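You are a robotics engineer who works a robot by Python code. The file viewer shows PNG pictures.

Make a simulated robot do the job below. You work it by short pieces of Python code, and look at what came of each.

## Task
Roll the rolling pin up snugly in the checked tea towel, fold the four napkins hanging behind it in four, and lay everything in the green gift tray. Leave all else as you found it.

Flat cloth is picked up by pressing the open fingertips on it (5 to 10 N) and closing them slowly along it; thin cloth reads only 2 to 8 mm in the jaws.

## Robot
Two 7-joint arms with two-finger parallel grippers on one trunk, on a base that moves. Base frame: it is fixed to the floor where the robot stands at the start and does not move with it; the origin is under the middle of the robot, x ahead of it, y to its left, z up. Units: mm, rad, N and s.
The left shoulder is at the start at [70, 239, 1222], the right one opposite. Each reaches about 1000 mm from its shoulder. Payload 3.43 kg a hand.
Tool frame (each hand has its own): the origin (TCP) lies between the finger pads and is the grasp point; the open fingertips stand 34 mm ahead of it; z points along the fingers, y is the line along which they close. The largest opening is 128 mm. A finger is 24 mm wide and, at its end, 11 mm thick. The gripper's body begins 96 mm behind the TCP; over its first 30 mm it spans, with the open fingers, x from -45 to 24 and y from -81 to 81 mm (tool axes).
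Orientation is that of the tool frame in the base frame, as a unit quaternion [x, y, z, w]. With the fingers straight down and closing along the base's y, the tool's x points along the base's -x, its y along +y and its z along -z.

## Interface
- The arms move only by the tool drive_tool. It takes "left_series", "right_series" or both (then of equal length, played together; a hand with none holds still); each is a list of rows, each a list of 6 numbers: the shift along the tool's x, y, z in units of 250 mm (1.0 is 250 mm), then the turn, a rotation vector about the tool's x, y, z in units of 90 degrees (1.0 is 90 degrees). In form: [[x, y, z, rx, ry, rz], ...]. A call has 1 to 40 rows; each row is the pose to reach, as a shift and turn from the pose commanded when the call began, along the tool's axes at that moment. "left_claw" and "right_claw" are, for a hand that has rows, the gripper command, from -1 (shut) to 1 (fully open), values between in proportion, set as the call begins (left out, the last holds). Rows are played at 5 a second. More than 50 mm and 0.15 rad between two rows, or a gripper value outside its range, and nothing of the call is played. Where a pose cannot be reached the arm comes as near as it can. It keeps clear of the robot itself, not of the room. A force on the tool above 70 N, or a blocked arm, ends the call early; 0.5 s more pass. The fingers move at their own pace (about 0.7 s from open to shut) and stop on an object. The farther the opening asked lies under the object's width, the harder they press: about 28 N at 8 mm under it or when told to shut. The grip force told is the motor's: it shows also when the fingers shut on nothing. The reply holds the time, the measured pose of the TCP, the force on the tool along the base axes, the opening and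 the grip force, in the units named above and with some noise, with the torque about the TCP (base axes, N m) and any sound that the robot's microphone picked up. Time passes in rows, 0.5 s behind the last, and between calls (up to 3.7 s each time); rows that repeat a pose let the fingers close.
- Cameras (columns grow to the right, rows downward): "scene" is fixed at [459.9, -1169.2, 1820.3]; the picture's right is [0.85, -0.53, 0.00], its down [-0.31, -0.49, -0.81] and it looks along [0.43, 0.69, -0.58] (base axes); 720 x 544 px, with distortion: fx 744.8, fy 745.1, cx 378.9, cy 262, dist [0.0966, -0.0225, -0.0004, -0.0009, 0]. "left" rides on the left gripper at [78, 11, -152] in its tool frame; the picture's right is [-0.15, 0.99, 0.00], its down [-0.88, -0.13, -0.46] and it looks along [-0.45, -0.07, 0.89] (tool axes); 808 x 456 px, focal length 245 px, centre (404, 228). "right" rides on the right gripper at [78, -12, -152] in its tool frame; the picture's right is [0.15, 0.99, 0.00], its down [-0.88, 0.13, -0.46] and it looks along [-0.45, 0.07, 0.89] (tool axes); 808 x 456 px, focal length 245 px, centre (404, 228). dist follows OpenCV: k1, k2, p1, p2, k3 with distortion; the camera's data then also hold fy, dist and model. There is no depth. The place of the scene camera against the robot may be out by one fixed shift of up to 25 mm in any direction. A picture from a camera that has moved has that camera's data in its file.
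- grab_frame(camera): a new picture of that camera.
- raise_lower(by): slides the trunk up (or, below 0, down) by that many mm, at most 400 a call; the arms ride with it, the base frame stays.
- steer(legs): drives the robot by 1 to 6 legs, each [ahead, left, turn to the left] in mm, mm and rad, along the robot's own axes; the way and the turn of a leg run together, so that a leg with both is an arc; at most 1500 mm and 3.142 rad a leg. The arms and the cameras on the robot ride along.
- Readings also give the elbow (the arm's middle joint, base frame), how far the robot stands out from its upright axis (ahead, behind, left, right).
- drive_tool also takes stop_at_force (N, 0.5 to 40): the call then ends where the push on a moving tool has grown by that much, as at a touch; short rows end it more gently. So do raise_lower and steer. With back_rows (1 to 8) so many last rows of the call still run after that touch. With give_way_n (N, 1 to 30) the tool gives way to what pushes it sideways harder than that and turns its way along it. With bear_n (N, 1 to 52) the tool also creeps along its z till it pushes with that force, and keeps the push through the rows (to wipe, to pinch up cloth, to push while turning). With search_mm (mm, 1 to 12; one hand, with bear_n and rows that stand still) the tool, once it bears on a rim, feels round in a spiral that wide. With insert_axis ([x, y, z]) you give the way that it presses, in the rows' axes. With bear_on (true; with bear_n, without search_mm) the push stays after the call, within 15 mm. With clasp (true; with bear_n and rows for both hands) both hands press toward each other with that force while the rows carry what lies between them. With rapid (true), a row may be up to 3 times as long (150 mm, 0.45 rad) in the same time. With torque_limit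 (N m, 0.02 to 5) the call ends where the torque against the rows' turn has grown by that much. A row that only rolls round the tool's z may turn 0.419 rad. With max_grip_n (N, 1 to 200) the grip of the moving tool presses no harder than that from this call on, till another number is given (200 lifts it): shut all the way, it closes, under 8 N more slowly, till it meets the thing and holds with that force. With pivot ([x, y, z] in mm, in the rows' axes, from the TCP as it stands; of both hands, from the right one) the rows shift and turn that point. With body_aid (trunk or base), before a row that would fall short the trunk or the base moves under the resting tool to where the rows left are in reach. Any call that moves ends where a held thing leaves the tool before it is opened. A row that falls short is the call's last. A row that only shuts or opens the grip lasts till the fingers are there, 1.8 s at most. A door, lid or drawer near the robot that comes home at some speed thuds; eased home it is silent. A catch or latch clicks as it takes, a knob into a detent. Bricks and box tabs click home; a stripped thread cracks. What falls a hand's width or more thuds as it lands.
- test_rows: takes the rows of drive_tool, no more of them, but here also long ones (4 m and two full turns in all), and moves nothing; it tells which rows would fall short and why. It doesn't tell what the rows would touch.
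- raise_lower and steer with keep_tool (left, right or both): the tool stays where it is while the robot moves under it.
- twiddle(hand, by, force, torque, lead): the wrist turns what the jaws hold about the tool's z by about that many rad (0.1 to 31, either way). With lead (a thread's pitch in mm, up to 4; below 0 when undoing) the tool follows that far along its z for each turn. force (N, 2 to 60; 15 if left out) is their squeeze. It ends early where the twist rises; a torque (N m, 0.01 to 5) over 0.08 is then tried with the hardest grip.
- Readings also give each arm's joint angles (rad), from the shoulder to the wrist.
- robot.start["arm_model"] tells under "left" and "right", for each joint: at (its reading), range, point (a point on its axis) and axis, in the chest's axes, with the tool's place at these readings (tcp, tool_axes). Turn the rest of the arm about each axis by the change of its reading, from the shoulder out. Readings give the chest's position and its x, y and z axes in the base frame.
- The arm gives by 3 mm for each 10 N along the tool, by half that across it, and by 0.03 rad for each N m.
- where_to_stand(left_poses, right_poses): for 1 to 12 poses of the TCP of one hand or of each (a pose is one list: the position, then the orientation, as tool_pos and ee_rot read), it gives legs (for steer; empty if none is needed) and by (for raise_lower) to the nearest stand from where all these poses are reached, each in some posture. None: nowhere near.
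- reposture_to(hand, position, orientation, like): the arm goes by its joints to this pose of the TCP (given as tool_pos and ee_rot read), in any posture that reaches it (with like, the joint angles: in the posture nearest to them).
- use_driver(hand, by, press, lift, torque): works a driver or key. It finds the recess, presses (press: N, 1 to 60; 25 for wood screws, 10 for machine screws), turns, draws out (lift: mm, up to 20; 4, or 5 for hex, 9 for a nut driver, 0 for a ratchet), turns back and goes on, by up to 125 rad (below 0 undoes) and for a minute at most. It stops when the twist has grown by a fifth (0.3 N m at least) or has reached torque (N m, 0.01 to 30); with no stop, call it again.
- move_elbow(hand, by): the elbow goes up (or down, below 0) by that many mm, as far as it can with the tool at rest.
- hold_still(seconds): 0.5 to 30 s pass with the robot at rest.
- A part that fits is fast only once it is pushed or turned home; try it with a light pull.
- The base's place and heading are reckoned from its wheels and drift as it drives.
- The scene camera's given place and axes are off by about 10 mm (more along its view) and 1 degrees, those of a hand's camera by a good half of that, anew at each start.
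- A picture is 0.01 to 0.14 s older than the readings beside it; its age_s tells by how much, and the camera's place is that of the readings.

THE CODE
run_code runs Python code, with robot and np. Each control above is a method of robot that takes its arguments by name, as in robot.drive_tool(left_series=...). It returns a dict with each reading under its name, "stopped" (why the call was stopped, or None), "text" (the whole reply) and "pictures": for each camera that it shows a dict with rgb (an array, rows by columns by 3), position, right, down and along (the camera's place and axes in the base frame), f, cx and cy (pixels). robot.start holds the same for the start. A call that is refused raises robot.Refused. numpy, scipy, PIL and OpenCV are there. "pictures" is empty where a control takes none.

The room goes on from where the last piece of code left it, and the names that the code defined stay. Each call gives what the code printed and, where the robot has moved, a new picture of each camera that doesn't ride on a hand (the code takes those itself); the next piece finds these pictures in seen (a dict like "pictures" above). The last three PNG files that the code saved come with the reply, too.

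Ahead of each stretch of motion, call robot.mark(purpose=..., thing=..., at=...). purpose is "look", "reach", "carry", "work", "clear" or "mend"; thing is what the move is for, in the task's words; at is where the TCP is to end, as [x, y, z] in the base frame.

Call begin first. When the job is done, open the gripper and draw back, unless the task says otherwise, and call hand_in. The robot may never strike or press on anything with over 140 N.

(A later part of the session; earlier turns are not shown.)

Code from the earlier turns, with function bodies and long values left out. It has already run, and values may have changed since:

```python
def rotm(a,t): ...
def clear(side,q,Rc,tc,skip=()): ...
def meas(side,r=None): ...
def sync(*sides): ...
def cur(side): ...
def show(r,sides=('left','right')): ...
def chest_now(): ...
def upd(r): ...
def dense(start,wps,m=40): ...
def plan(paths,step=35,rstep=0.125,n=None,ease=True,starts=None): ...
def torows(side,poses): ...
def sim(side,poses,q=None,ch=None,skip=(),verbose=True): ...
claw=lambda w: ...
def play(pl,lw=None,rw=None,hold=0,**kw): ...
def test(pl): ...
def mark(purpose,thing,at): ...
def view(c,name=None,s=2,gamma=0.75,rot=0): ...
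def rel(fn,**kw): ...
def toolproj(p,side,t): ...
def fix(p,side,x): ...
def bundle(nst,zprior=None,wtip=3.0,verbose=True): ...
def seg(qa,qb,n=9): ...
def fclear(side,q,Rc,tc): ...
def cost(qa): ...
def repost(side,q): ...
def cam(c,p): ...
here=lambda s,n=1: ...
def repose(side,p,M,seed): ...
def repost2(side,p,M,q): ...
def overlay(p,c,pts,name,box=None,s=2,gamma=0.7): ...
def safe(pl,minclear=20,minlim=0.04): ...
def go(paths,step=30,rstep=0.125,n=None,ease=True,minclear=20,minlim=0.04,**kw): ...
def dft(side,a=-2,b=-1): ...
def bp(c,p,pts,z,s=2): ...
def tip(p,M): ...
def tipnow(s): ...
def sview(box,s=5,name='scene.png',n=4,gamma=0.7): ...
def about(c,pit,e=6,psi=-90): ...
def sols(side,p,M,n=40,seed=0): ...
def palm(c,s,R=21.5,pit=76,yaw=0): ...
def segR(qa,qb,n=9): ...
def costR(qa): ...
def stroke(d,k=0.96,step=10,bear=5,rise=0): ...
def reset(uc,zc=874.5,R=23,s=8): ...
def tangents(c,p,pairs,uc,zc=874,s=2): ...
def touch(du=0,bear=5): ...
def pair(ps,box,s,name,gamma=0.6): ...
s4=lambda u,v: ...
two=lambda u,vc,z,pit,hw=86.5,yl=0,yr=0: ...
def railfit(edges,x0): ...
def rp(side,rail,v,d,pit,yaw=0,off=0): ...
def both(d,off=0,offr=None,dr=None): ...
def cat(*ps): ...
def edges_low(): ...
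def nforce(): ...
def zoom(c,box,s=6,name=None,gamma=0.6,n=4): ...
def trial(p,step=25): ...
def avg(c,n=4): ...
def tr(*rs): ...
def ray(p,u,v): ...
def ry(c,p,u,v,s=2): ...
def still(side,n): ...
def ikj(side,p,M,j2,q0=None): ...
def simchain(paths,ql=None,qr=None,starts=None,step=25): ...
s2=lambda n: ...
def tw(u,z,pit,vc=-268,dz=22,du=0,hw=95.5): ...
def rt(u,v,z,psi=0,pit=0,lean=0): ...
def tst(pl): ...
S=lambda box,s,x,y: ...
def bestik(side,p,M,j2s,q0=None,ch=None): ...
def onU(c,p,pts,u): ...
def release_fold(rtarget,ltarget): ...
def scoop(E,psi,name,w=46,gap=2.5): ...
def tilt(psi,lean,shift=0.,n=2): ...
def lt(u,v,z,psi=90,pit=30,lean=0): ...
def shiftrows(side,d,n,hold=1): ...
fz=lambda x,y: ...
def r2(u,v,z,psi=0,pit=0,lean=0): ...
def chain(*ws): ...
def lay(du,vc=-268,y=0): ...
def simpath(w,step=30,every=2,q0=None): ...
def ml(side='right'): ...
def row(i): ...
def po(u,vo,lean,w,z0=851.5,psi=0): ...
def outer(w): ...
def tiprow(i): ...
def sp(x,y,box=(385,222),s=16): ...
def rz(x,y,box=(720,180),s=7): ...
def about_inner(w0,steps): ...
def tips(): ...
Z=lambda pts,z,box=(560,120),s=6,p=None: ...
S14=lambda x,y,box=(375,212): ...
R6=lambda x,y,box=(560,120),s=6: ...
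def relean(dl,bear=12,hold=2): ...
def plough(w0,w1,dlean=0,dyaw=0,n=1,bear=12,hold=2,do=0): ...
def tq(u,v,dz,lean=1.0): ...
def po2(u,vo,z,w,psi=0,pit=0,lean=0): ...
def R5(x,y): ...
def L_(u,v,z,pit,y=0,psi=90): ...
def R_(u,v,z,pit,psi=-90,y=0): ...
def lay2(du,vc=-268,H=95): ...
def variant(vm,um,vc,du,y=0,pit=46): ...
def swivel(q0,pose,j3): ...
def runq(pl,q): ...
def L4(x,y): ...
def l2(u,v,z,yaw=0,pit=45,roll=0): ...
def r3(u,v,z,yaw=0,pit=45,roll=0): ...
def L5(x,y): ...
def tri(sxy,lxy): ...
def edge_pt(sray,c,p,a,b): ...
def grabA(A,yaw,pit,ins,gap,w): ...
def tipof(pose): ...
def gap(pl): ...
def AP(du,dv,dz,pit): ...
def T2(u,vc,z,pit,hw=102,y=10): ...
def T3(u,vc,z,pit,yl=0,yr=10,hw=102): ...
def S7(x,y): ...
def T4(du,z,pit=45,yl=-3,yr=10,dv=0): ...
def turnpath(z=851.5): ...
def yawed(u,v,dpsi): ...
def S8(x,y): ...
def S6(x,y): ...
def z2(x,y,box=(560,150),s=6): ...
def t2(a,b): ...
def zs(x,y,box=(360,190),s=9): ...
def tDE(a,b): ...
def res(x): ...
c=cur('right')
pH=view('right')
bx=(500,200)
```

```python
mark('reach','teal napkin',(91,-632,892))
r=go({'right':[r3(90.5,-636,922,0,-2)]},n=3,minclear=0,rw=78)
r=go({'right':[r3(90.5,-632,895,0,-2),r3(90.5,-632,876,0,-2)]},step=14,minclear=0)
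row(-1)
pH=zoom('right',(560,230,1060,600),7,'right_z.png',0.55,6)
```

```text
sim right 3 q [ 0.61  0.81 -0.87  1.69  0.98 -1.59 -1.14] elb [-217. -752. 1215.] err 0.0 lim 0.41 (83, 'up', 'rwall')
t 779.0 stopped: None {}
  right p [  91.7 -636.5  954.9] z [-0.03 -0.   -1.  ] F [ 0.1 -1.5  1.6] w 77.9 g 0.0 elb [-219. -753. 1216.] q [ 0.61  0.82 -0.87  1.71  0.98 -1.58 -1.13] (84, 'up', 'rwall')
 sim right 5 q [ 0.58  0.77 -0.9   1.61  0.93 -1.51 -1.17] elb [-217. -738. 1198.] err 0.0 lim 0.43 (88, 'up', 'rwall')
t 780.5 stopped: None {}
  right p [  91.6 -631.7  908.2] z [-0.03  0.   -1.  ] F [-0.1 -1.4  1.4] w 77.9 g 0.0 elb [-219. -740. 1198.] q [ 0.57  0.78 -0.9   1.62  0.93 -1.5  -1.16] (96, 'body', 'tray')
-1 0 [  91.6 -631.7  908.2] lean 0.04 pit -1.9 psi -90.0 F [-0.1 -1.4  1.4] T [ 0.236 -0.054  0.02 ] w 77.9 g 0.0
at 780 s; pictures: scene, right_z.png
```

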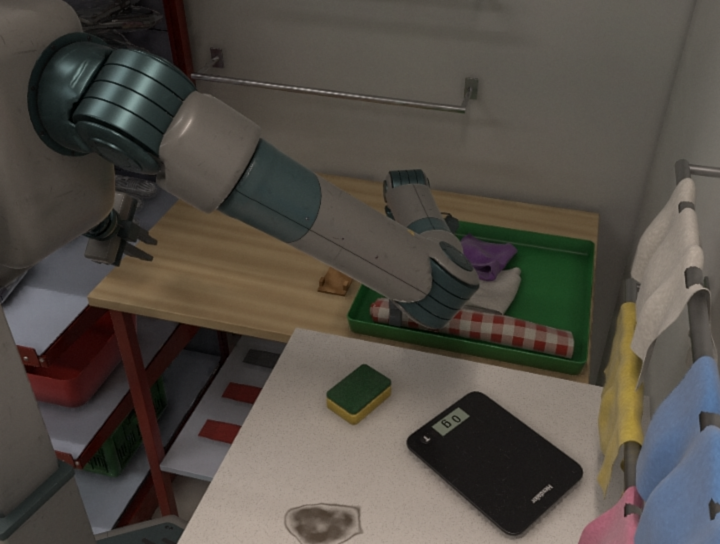

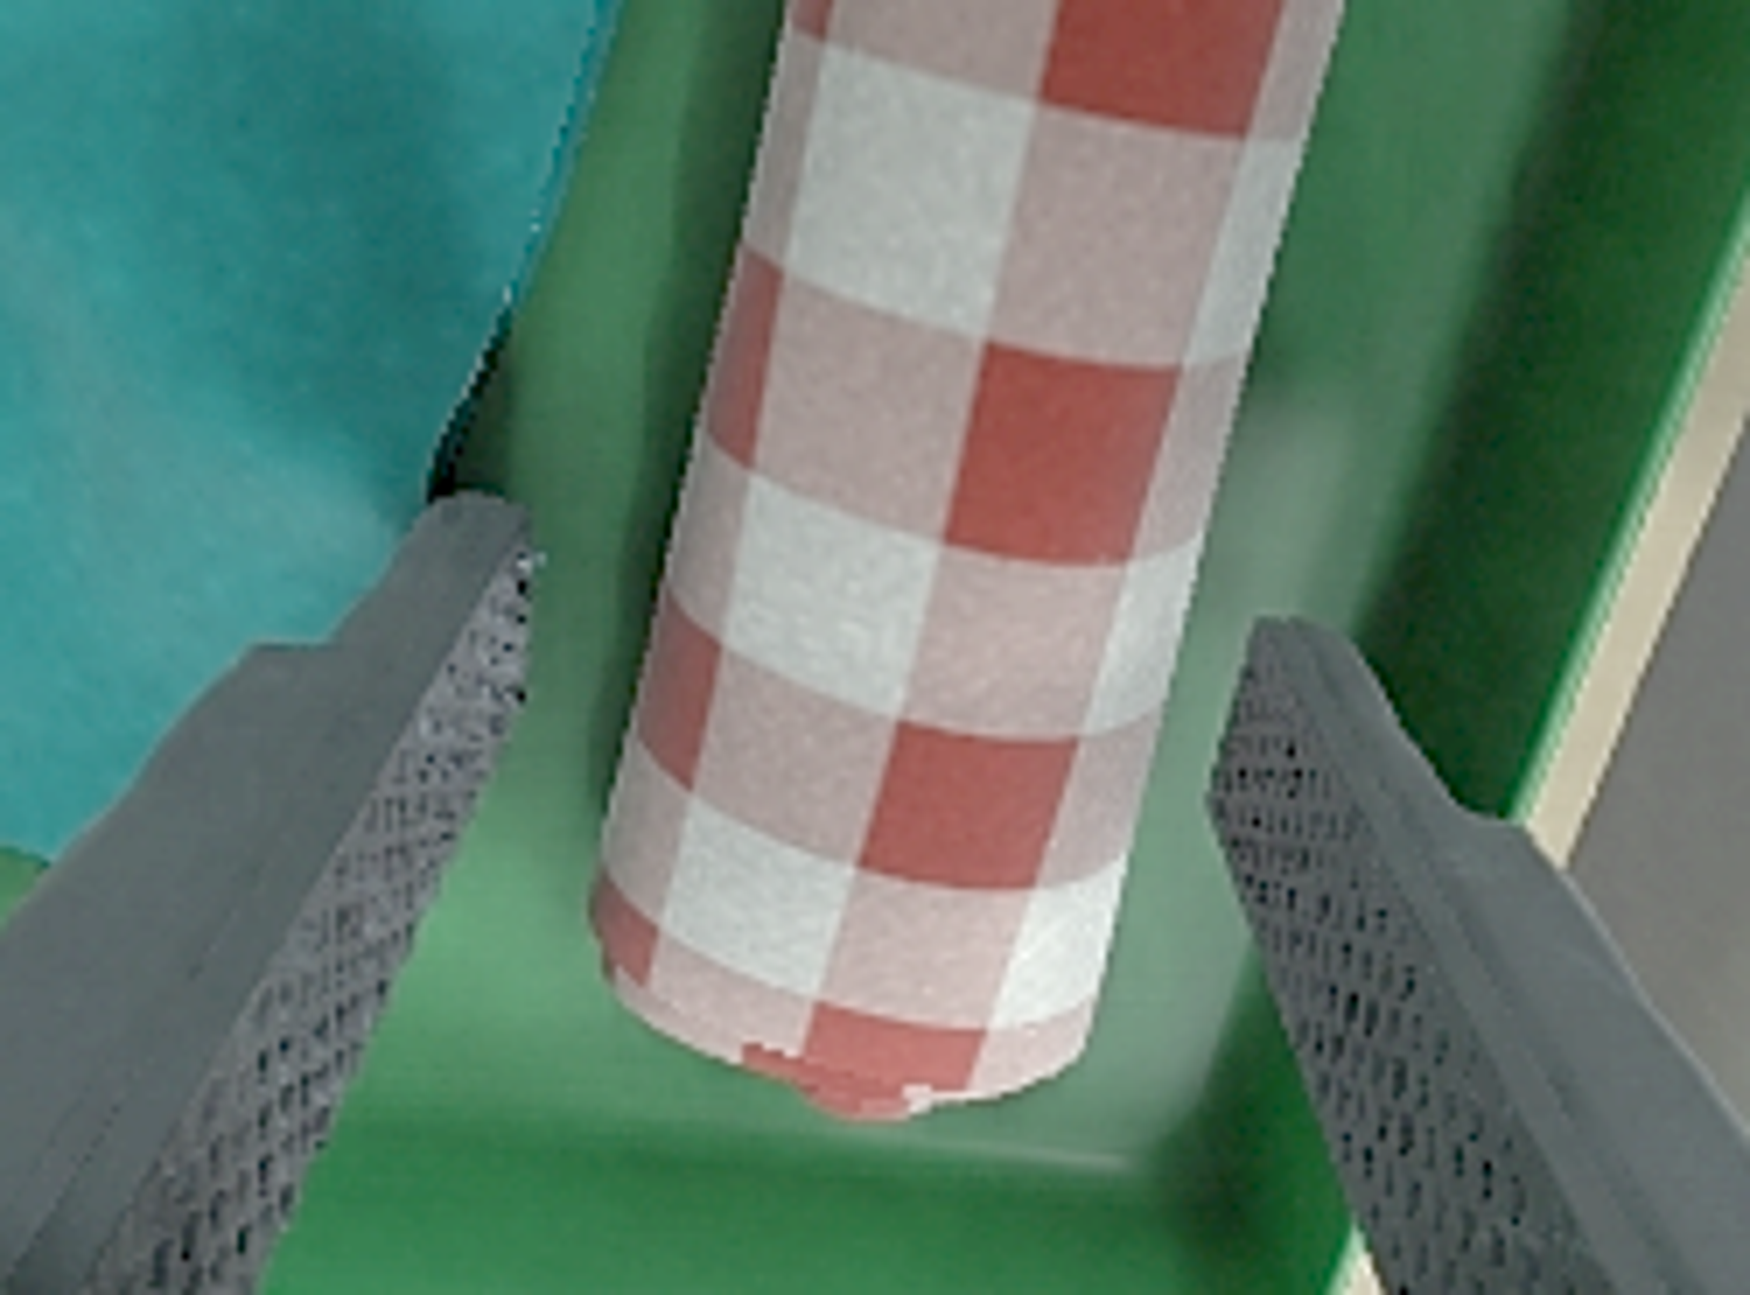

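```python
r=go({'right':[r3(90.5,-632,862,0,-2)]},step=7,minclear=0)
row(-1)
r=play(still('right',9),bear_n=5)
row(-1);dft('right')
pH=zoom('right',(460,200,1060,600),6,'right_z.png',0.55,6)
```

```text
sim right 3 q [ 0.57  0.76 -0.91  1.57  0.92 -1.48 -1.18] elb [-217. -734. 1193.] err 0.0 lim 0.51 (80, 'body', 'tray')
t 781.5 stopped: None {}
  right p [  91.8 -632.1  894.1] z [-0.03  0.   -1.  ] F [-0.  -0.6  0.6] w 77.9 g 0.1 elb [-218. -735. 1193.] q [ 0.56  0.77 -0.91  1.59  0.92 -1.48 -1.18] (82, 'body', 'tray')
-1 0 [  91.8 -632.1  894.1] lean 0.04 pit -1.9 psi -90.0 F [-0.  -0.6  0.6] T [ 0.114 -0.023  0.01 ] w 77.9 g 0.1
t 783.5 stopped: None {}
  right p [  91.8 -632.4  891.5] z [-0.03 -0.   -1.  ] F [-0.1 -0.9  4.7] w 77.8 g 0.1 elb [-220. -735. 1192.] q [ 0.56  0.77 -0.91  1.59  0.91 -1.47 -1.18] (79, 'body', 'tray')
-1 0 [  91.8 -632.4  891.5] lean -0.03 pit -1.49 psi -90.0 F [-0.1 -0.9  4.7] T [ 0.208 -0.069  0.02 ] w 77.8 g 0.1
right dF [-0.1 -0.2  4.1] dT [ 0.094 -0.046  0.01 ] centre of pressure u,v 11.6 24.7
at 784 s; pictures: scene, right_z.png
```

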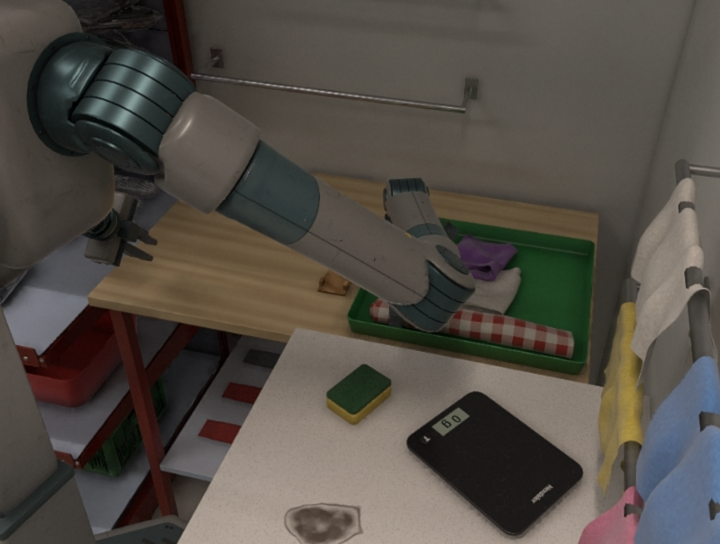

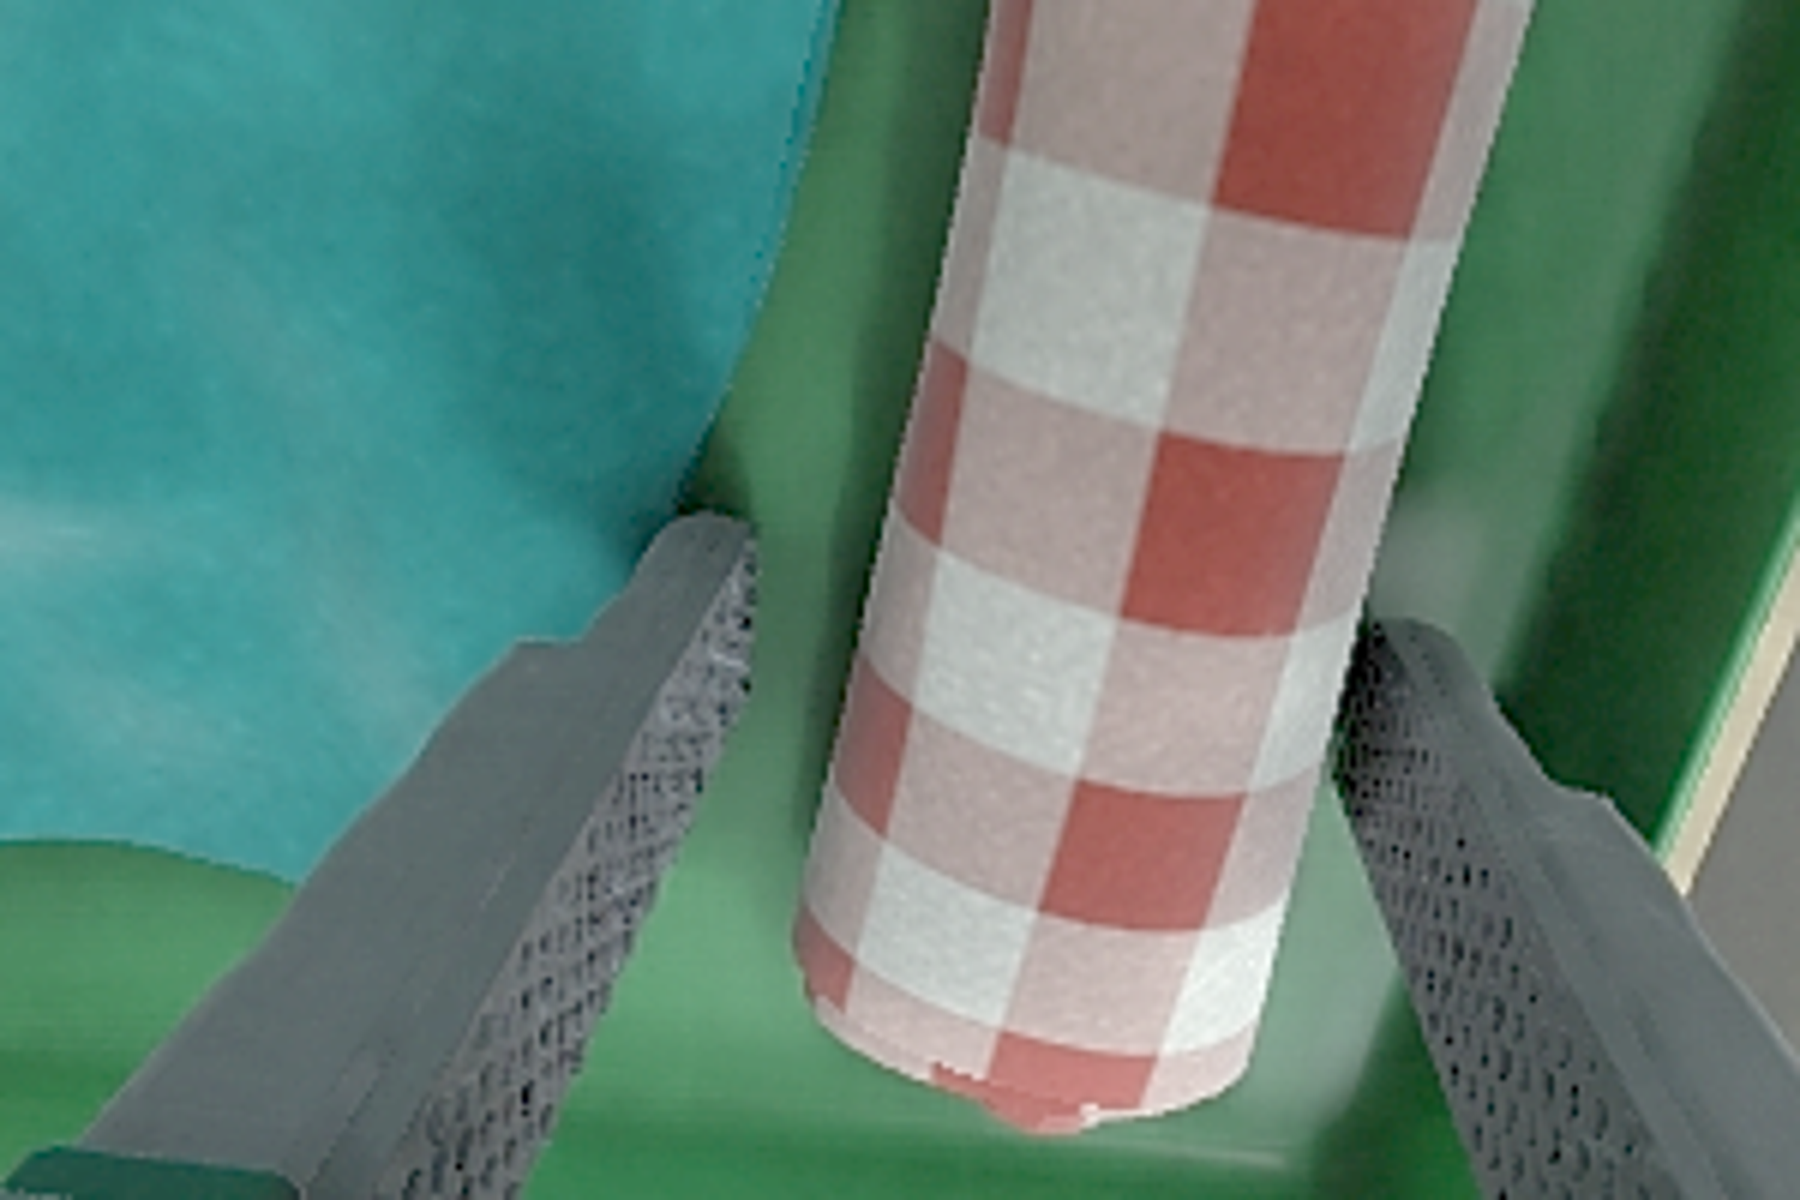

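```python
mark('work','teal napkin',(88,-582,892))
c=cur('right')
r=play({'right':[(c[0]+np.array([a,b,0]),c[1]) for a,b in ((-1.5,0),(-3,2),(-3.5,7),(-3.5,13),(-3.5,19),(-3.5,22))]},bear_n=4.5)
row(-1)
pH=zoom('right',(460,200,1060,600),6,'right_z.png',0.55,6)
```

```text
t 785.2 stopped: None {}
  right p [  88.  -610.9  890.7] z [-0.03 -0.   -1.  ] F [-0.5 -2.2  4.6] w 77.9 g 0.0 elb [-218. -729. 1186.] q [ 0.55  0.75 -0.92  1.63  0.89 -1.48 -1.12] (78, 'body', 'tray')
-1 0 [  88.  -610.9  890.7] lean -0.13 pit -1.44 psi -90.0 F [-0.5 -2.2  4.6] T [ 0.167 -0.262 -0.06 ] w 77.9 g 0.0
at 785 s; pictures: scene, right_z.png
```

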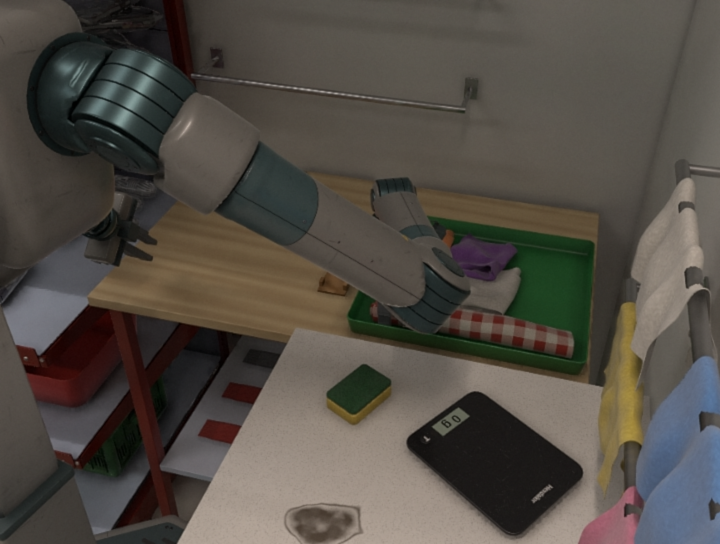

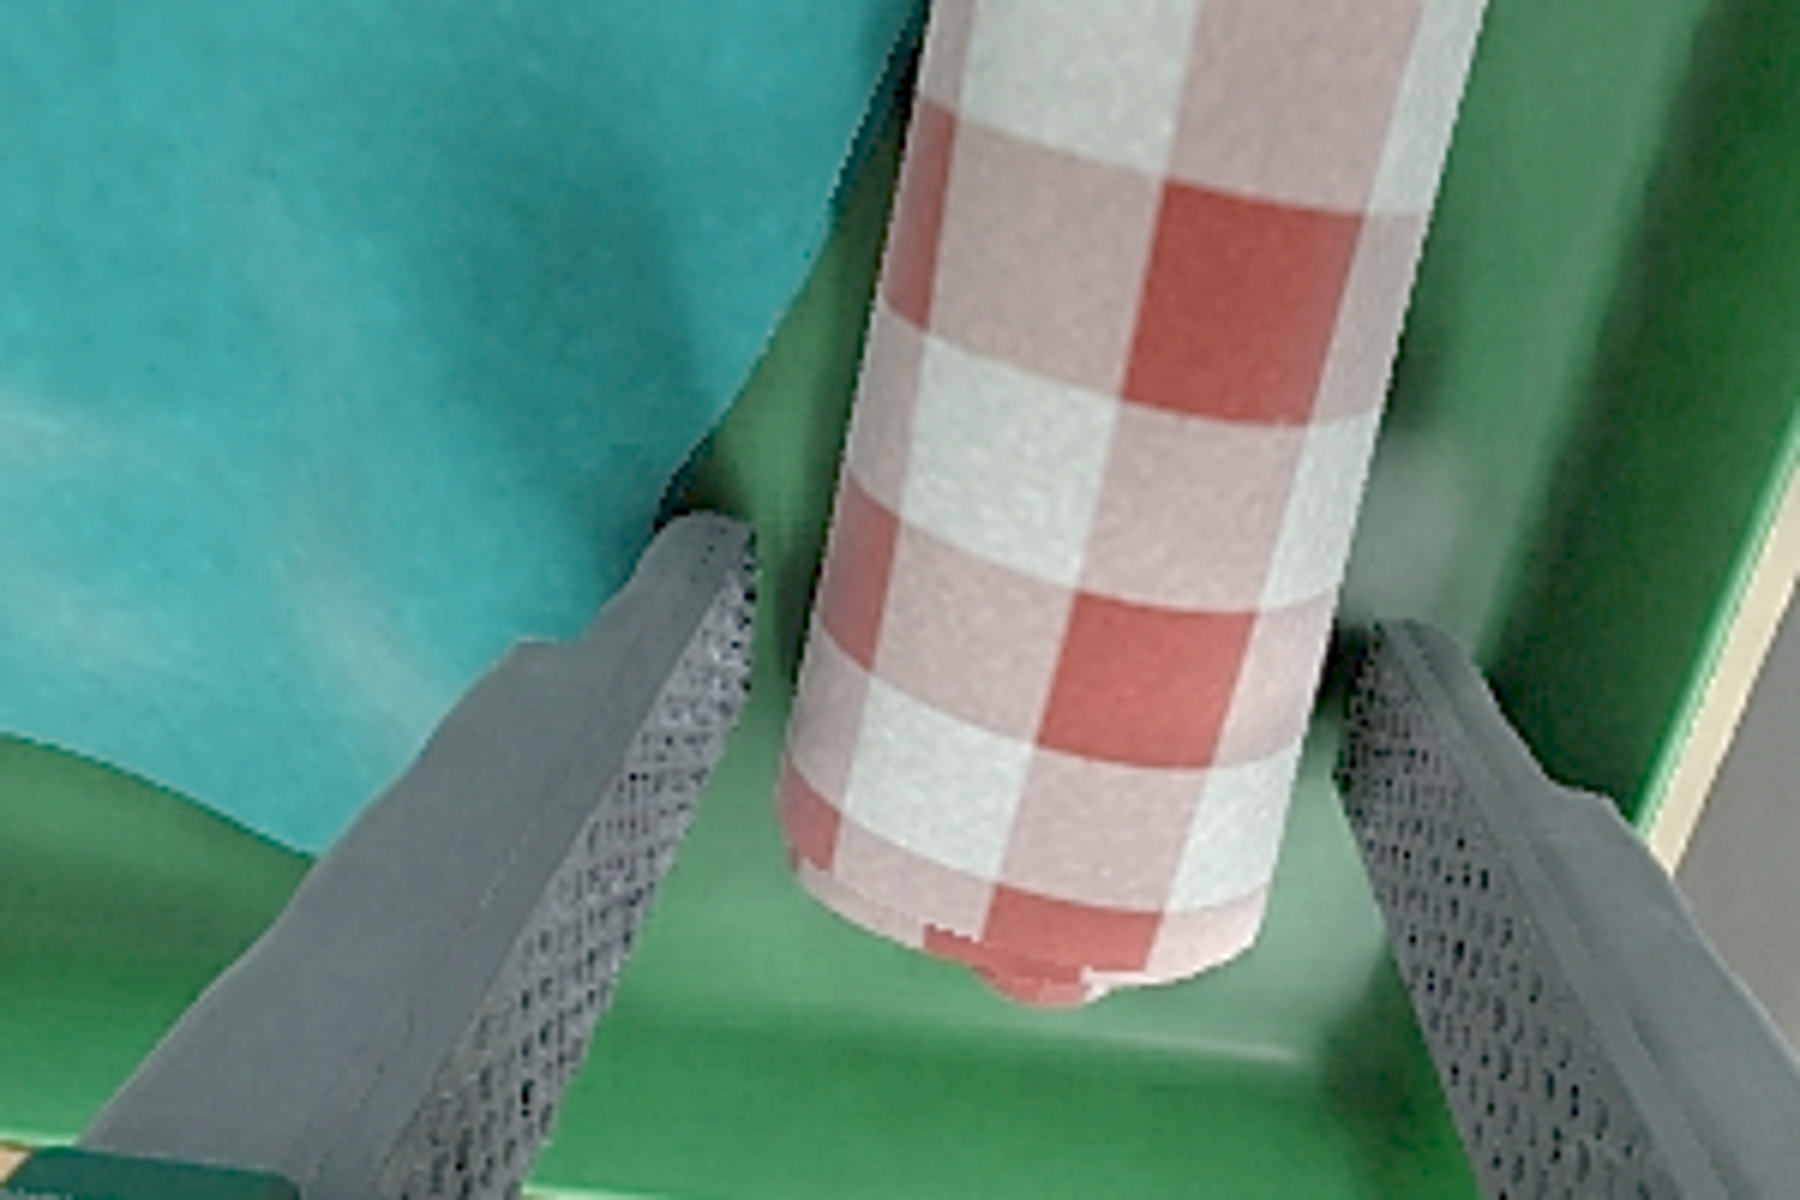

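```python
pI=view('right')
zoom('right',(280,20,900,560),5,'right_z.png',0.55,6)
```

```text
at 785 s; pictures: right.png, right_z.png
```

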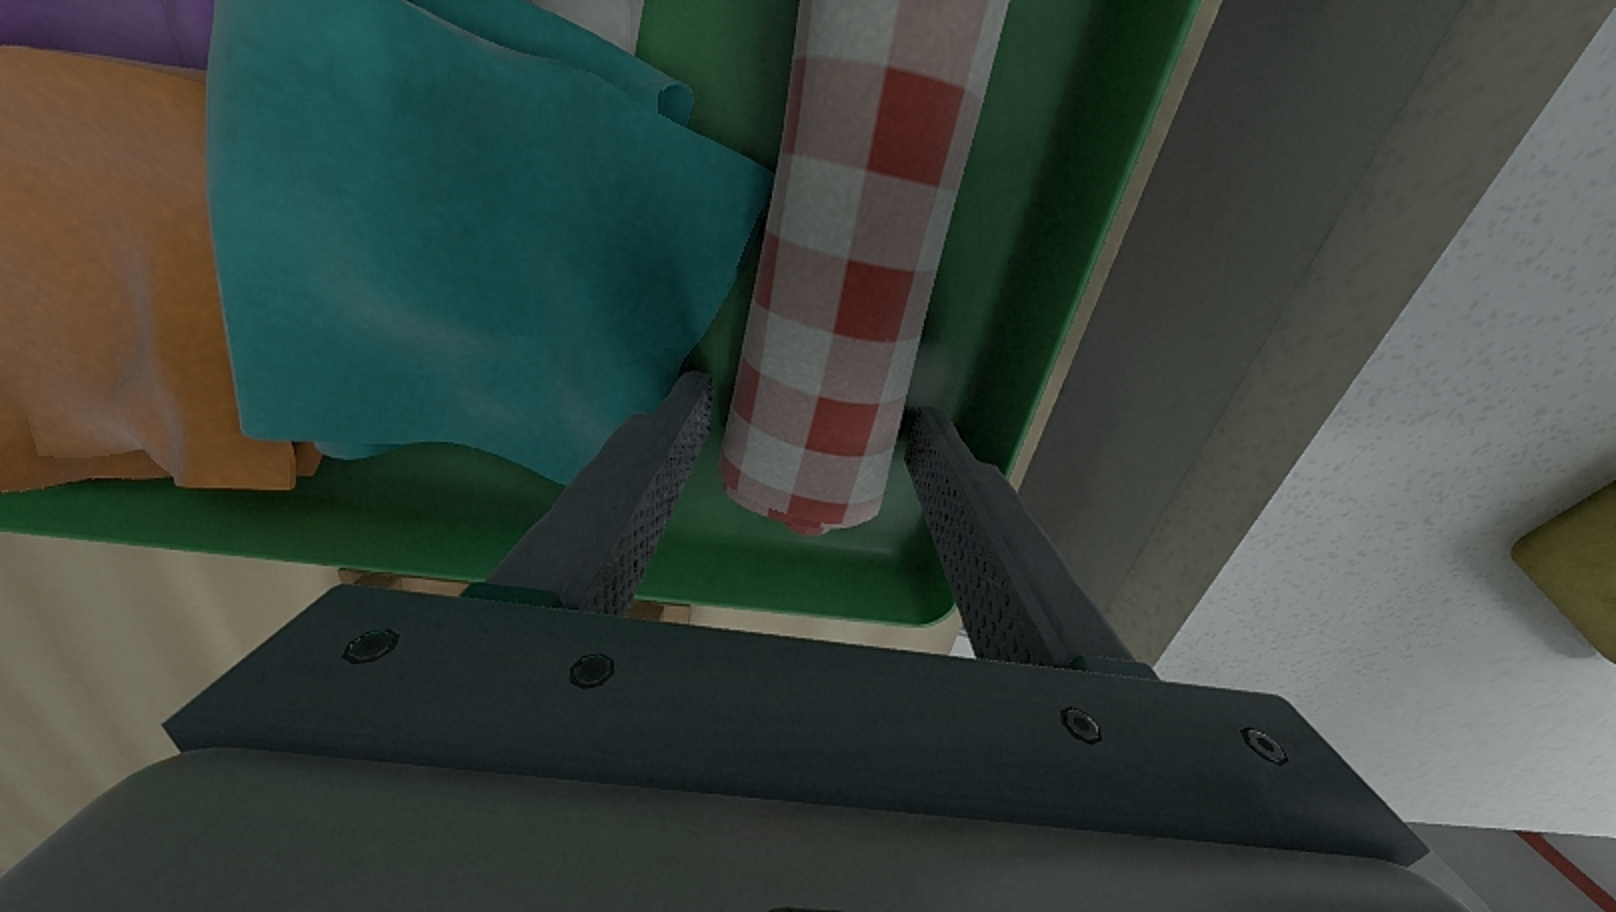

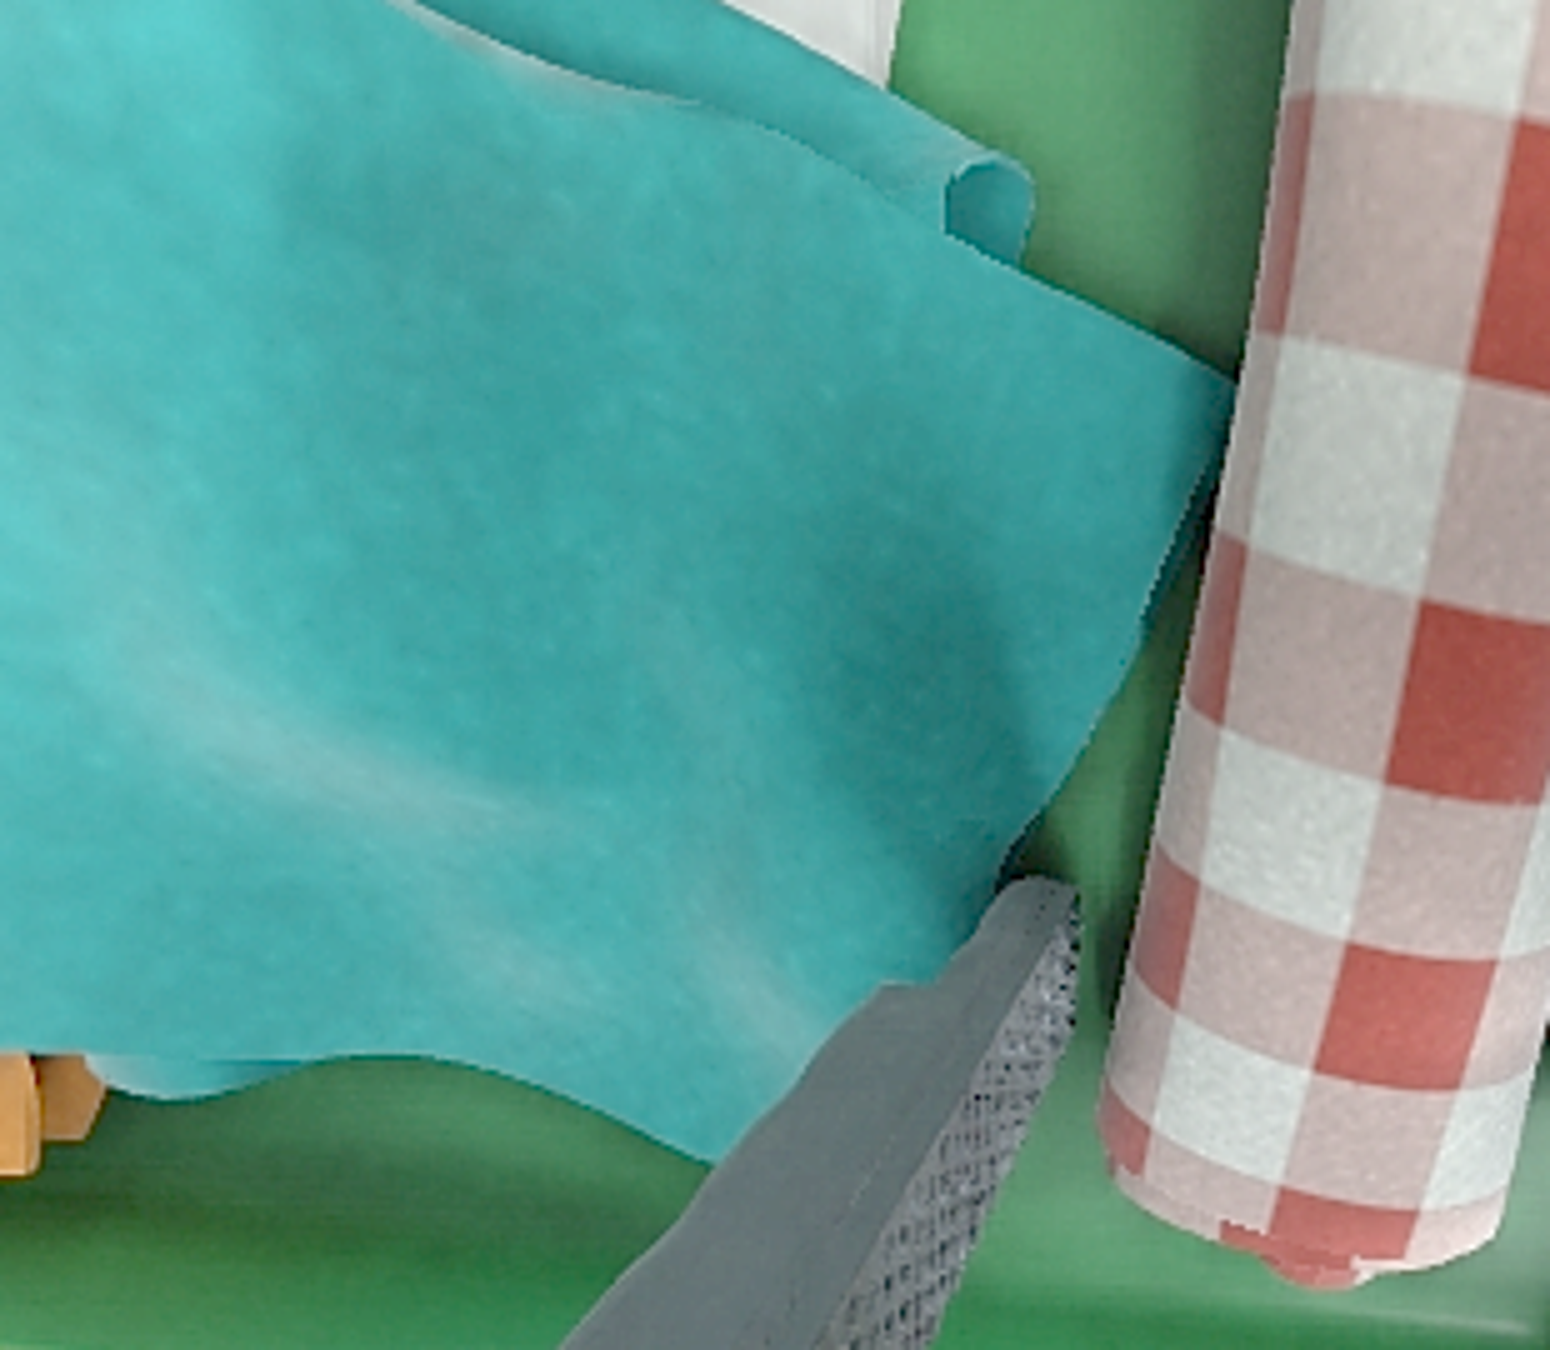

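```python
mark('mend','teal napkin',(97,-637,892))
c=cur('right')
r=play({'right':[(c[0]+np.array([a,b,0]),c[1]) for a,b in ((0,-4),(1,-10),(3,-17),(5.5,-22),(8,-25),(8,-25))]},bear_n=4.5)
row(-1)
tp=tipof(cur('right'))
r=go({'right':[r3(tp[0]-1,tp[1],890,0,-2),r3(tp[0],tp[1],925,0,-2)]},step=20,minclear=0)
pI=view('right')
zoom('right',(400,80,960,560),6,'right_z.png',0.55,6)
```

```text
t 786.6 stopped: None {}
  right p [  95.7 -634.9  890.7] z [-0.03  0.   -1.  ] F [-0.9  0.3  4.3] w 77.8 g 0.1 elb [-216. -734. 1193.] q [ 0.56  0.76 -0.91  1.57  0.92 -1.46 -1.19] (78, 'body', 'tray')
-1 0 [  95.7 -634.9  890.7] lean 0.08 pit -1.53 psi -90.0 F [-0.9  0.3  4.3] T [ 0.039 -0.239  0.04 ] w 77.8 g 0.1
 sim right 5 q [ 0.62  0.81 -0.88  1.68  0.98 -1.59 -1.14] elb [-213. -750. 1217.] err 0.0 lim 0.41 (84, 'body', 'tray')
t 788.1 stopped: None {}
  right p [  96.4 -635.   957.8] z [-0.04 -0.   -1.  ] F [ 0.2 -1.5  0.6] w 77.9 g 0.1 elb [-212. -752. 1217.] q [ 0.62  0.81 -0.88  1.7   0.98 -1.6  -1.13] (86, 'up', 'rwall')
at 788 s; pictures: scene, right.png, right_z.png
```

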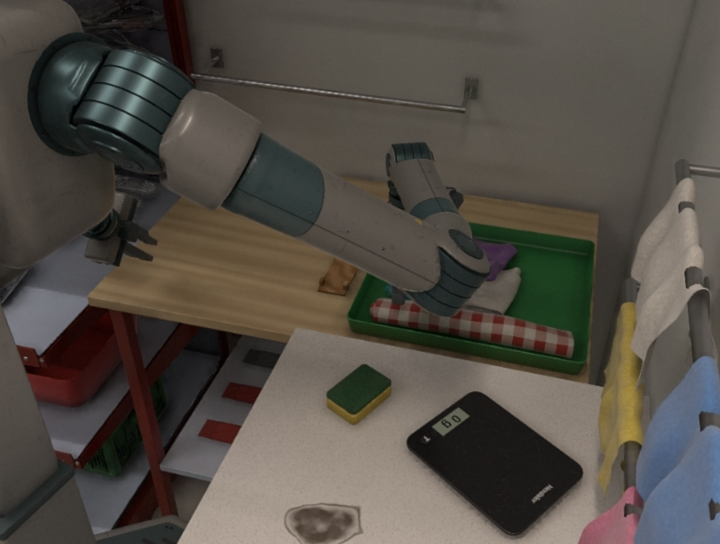

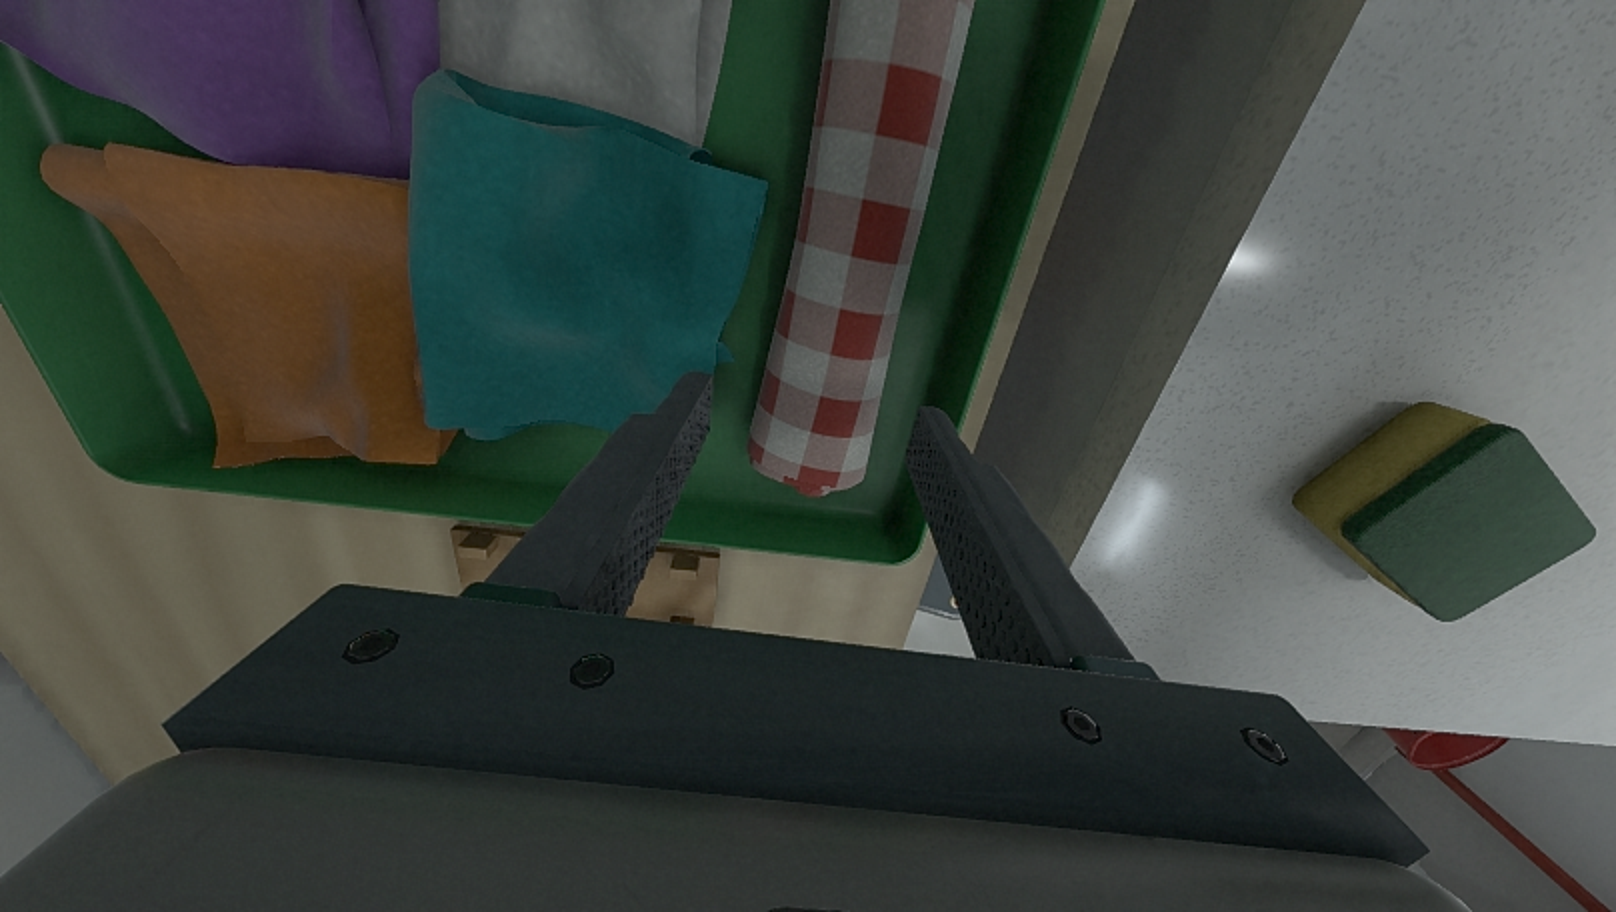

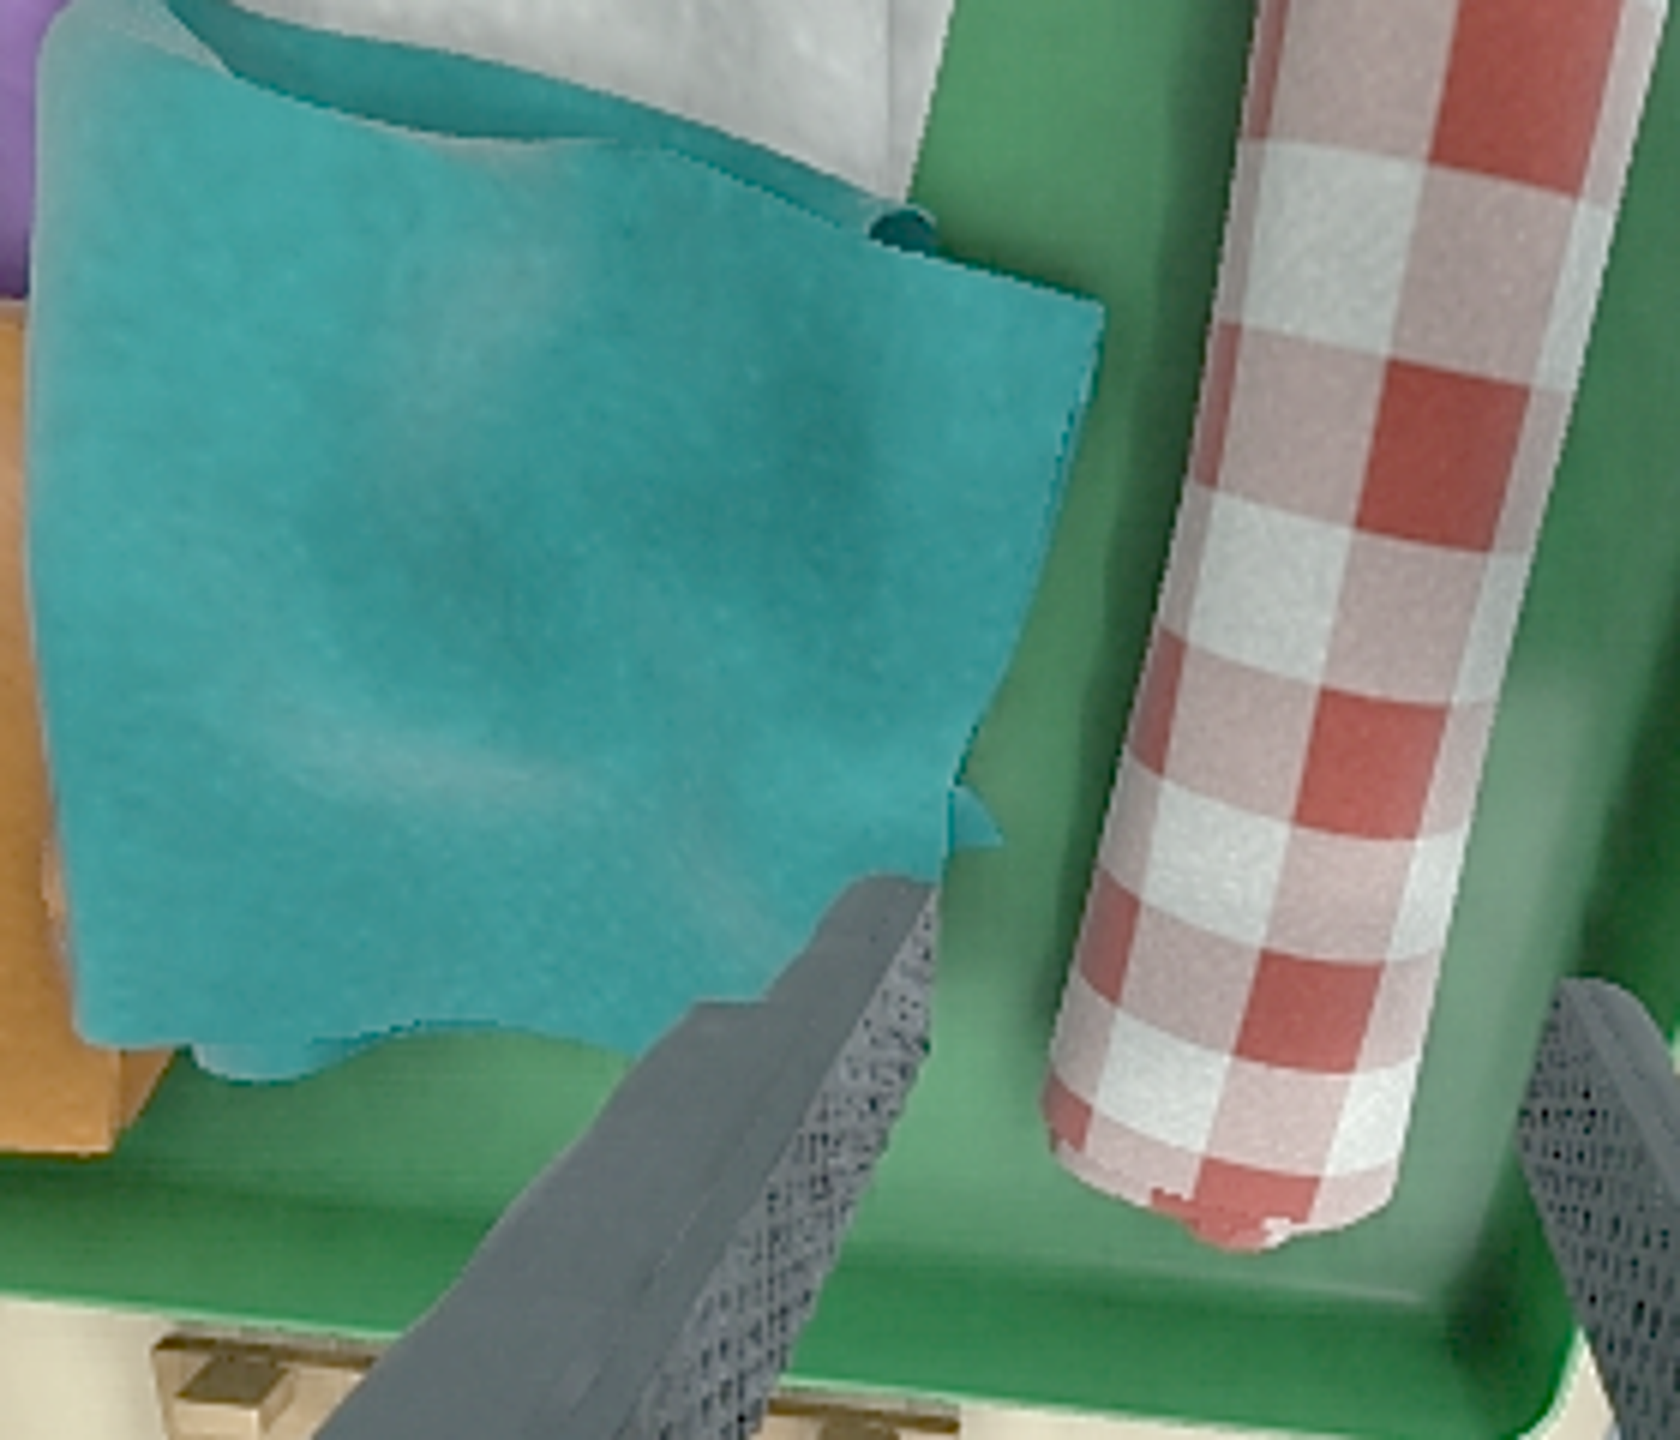

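```python
bx=(400,80)
for k,v in {'Ctip':(1003,842),'Ctop':(958,788),'outer1':(950,790),'outer2':(945,870),'e1':(1010,650),'e2':(1055,500),'headR':(1103,300),'tailR':(930,220)}.items():
    print(k,[list(map(float,bp('right',pI,[z2(*v,box=bx,s=6)],z)[0])) for z in (856.5,865)])
mark('reach','teal napkin',(135,-661,892))
r=go({'right':[r2(115,-648,935,-45,-4,0),r2(132,-661,915,0,-7,0)]},step=30,rstep=0.14,minclear=10,rw=44)
pJ=zoom('right',(560,200,1060,600),7,'right_z.png',0.55,6)
```

```text
Ctip [[133.1, -632.5, 856.5], [132.4, -635.2, 865.0]]
Ctop [[141.2, -640.6, 856.5], [140.3, -642.9, 865.0]]
outer1 [[142.5, -640.1, 856.5], [141.6, -642.4, 865.0]]
outer2 [[142.4, -626.2, 856.5], [141.4, -629.1, 865.0]]
e1 [[134.7, -663.9, 856.5], [134.0, -665.5, 865.0]]
e2 [[129.9, -687.0, 856.5], [129.4, -687.7, 865.0]]
headR [[125.9, -714.6, 856.5], [125.5, -714.4, 865.0]]
tailR [[151.0, -720.5, 856.5], [149.8, -720.1, 865.0]]
 sim right 13 q [ 0.85  0.76 -1.12  1.42  1.13 -1.53 -2.8 ] elb [-155. -747. 1251.] err 0.0 lim 0.21 (78, 'up', 'rwall')
t 791.3 stopped: None {}
  right p [ 136.6 -661.4  946.6] z [-0.13  0.   -0.99] F [ 0.3 -0.7  0.6] w 43.9 g 0.2 elb [-154. -748. 1251.] q [ 0.84  0.77 -1.12  1.43  1.13 -1.53 -2.79] (90, 'up', 'rwall')
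at 791 s; pictures: scene, right_z.png
```

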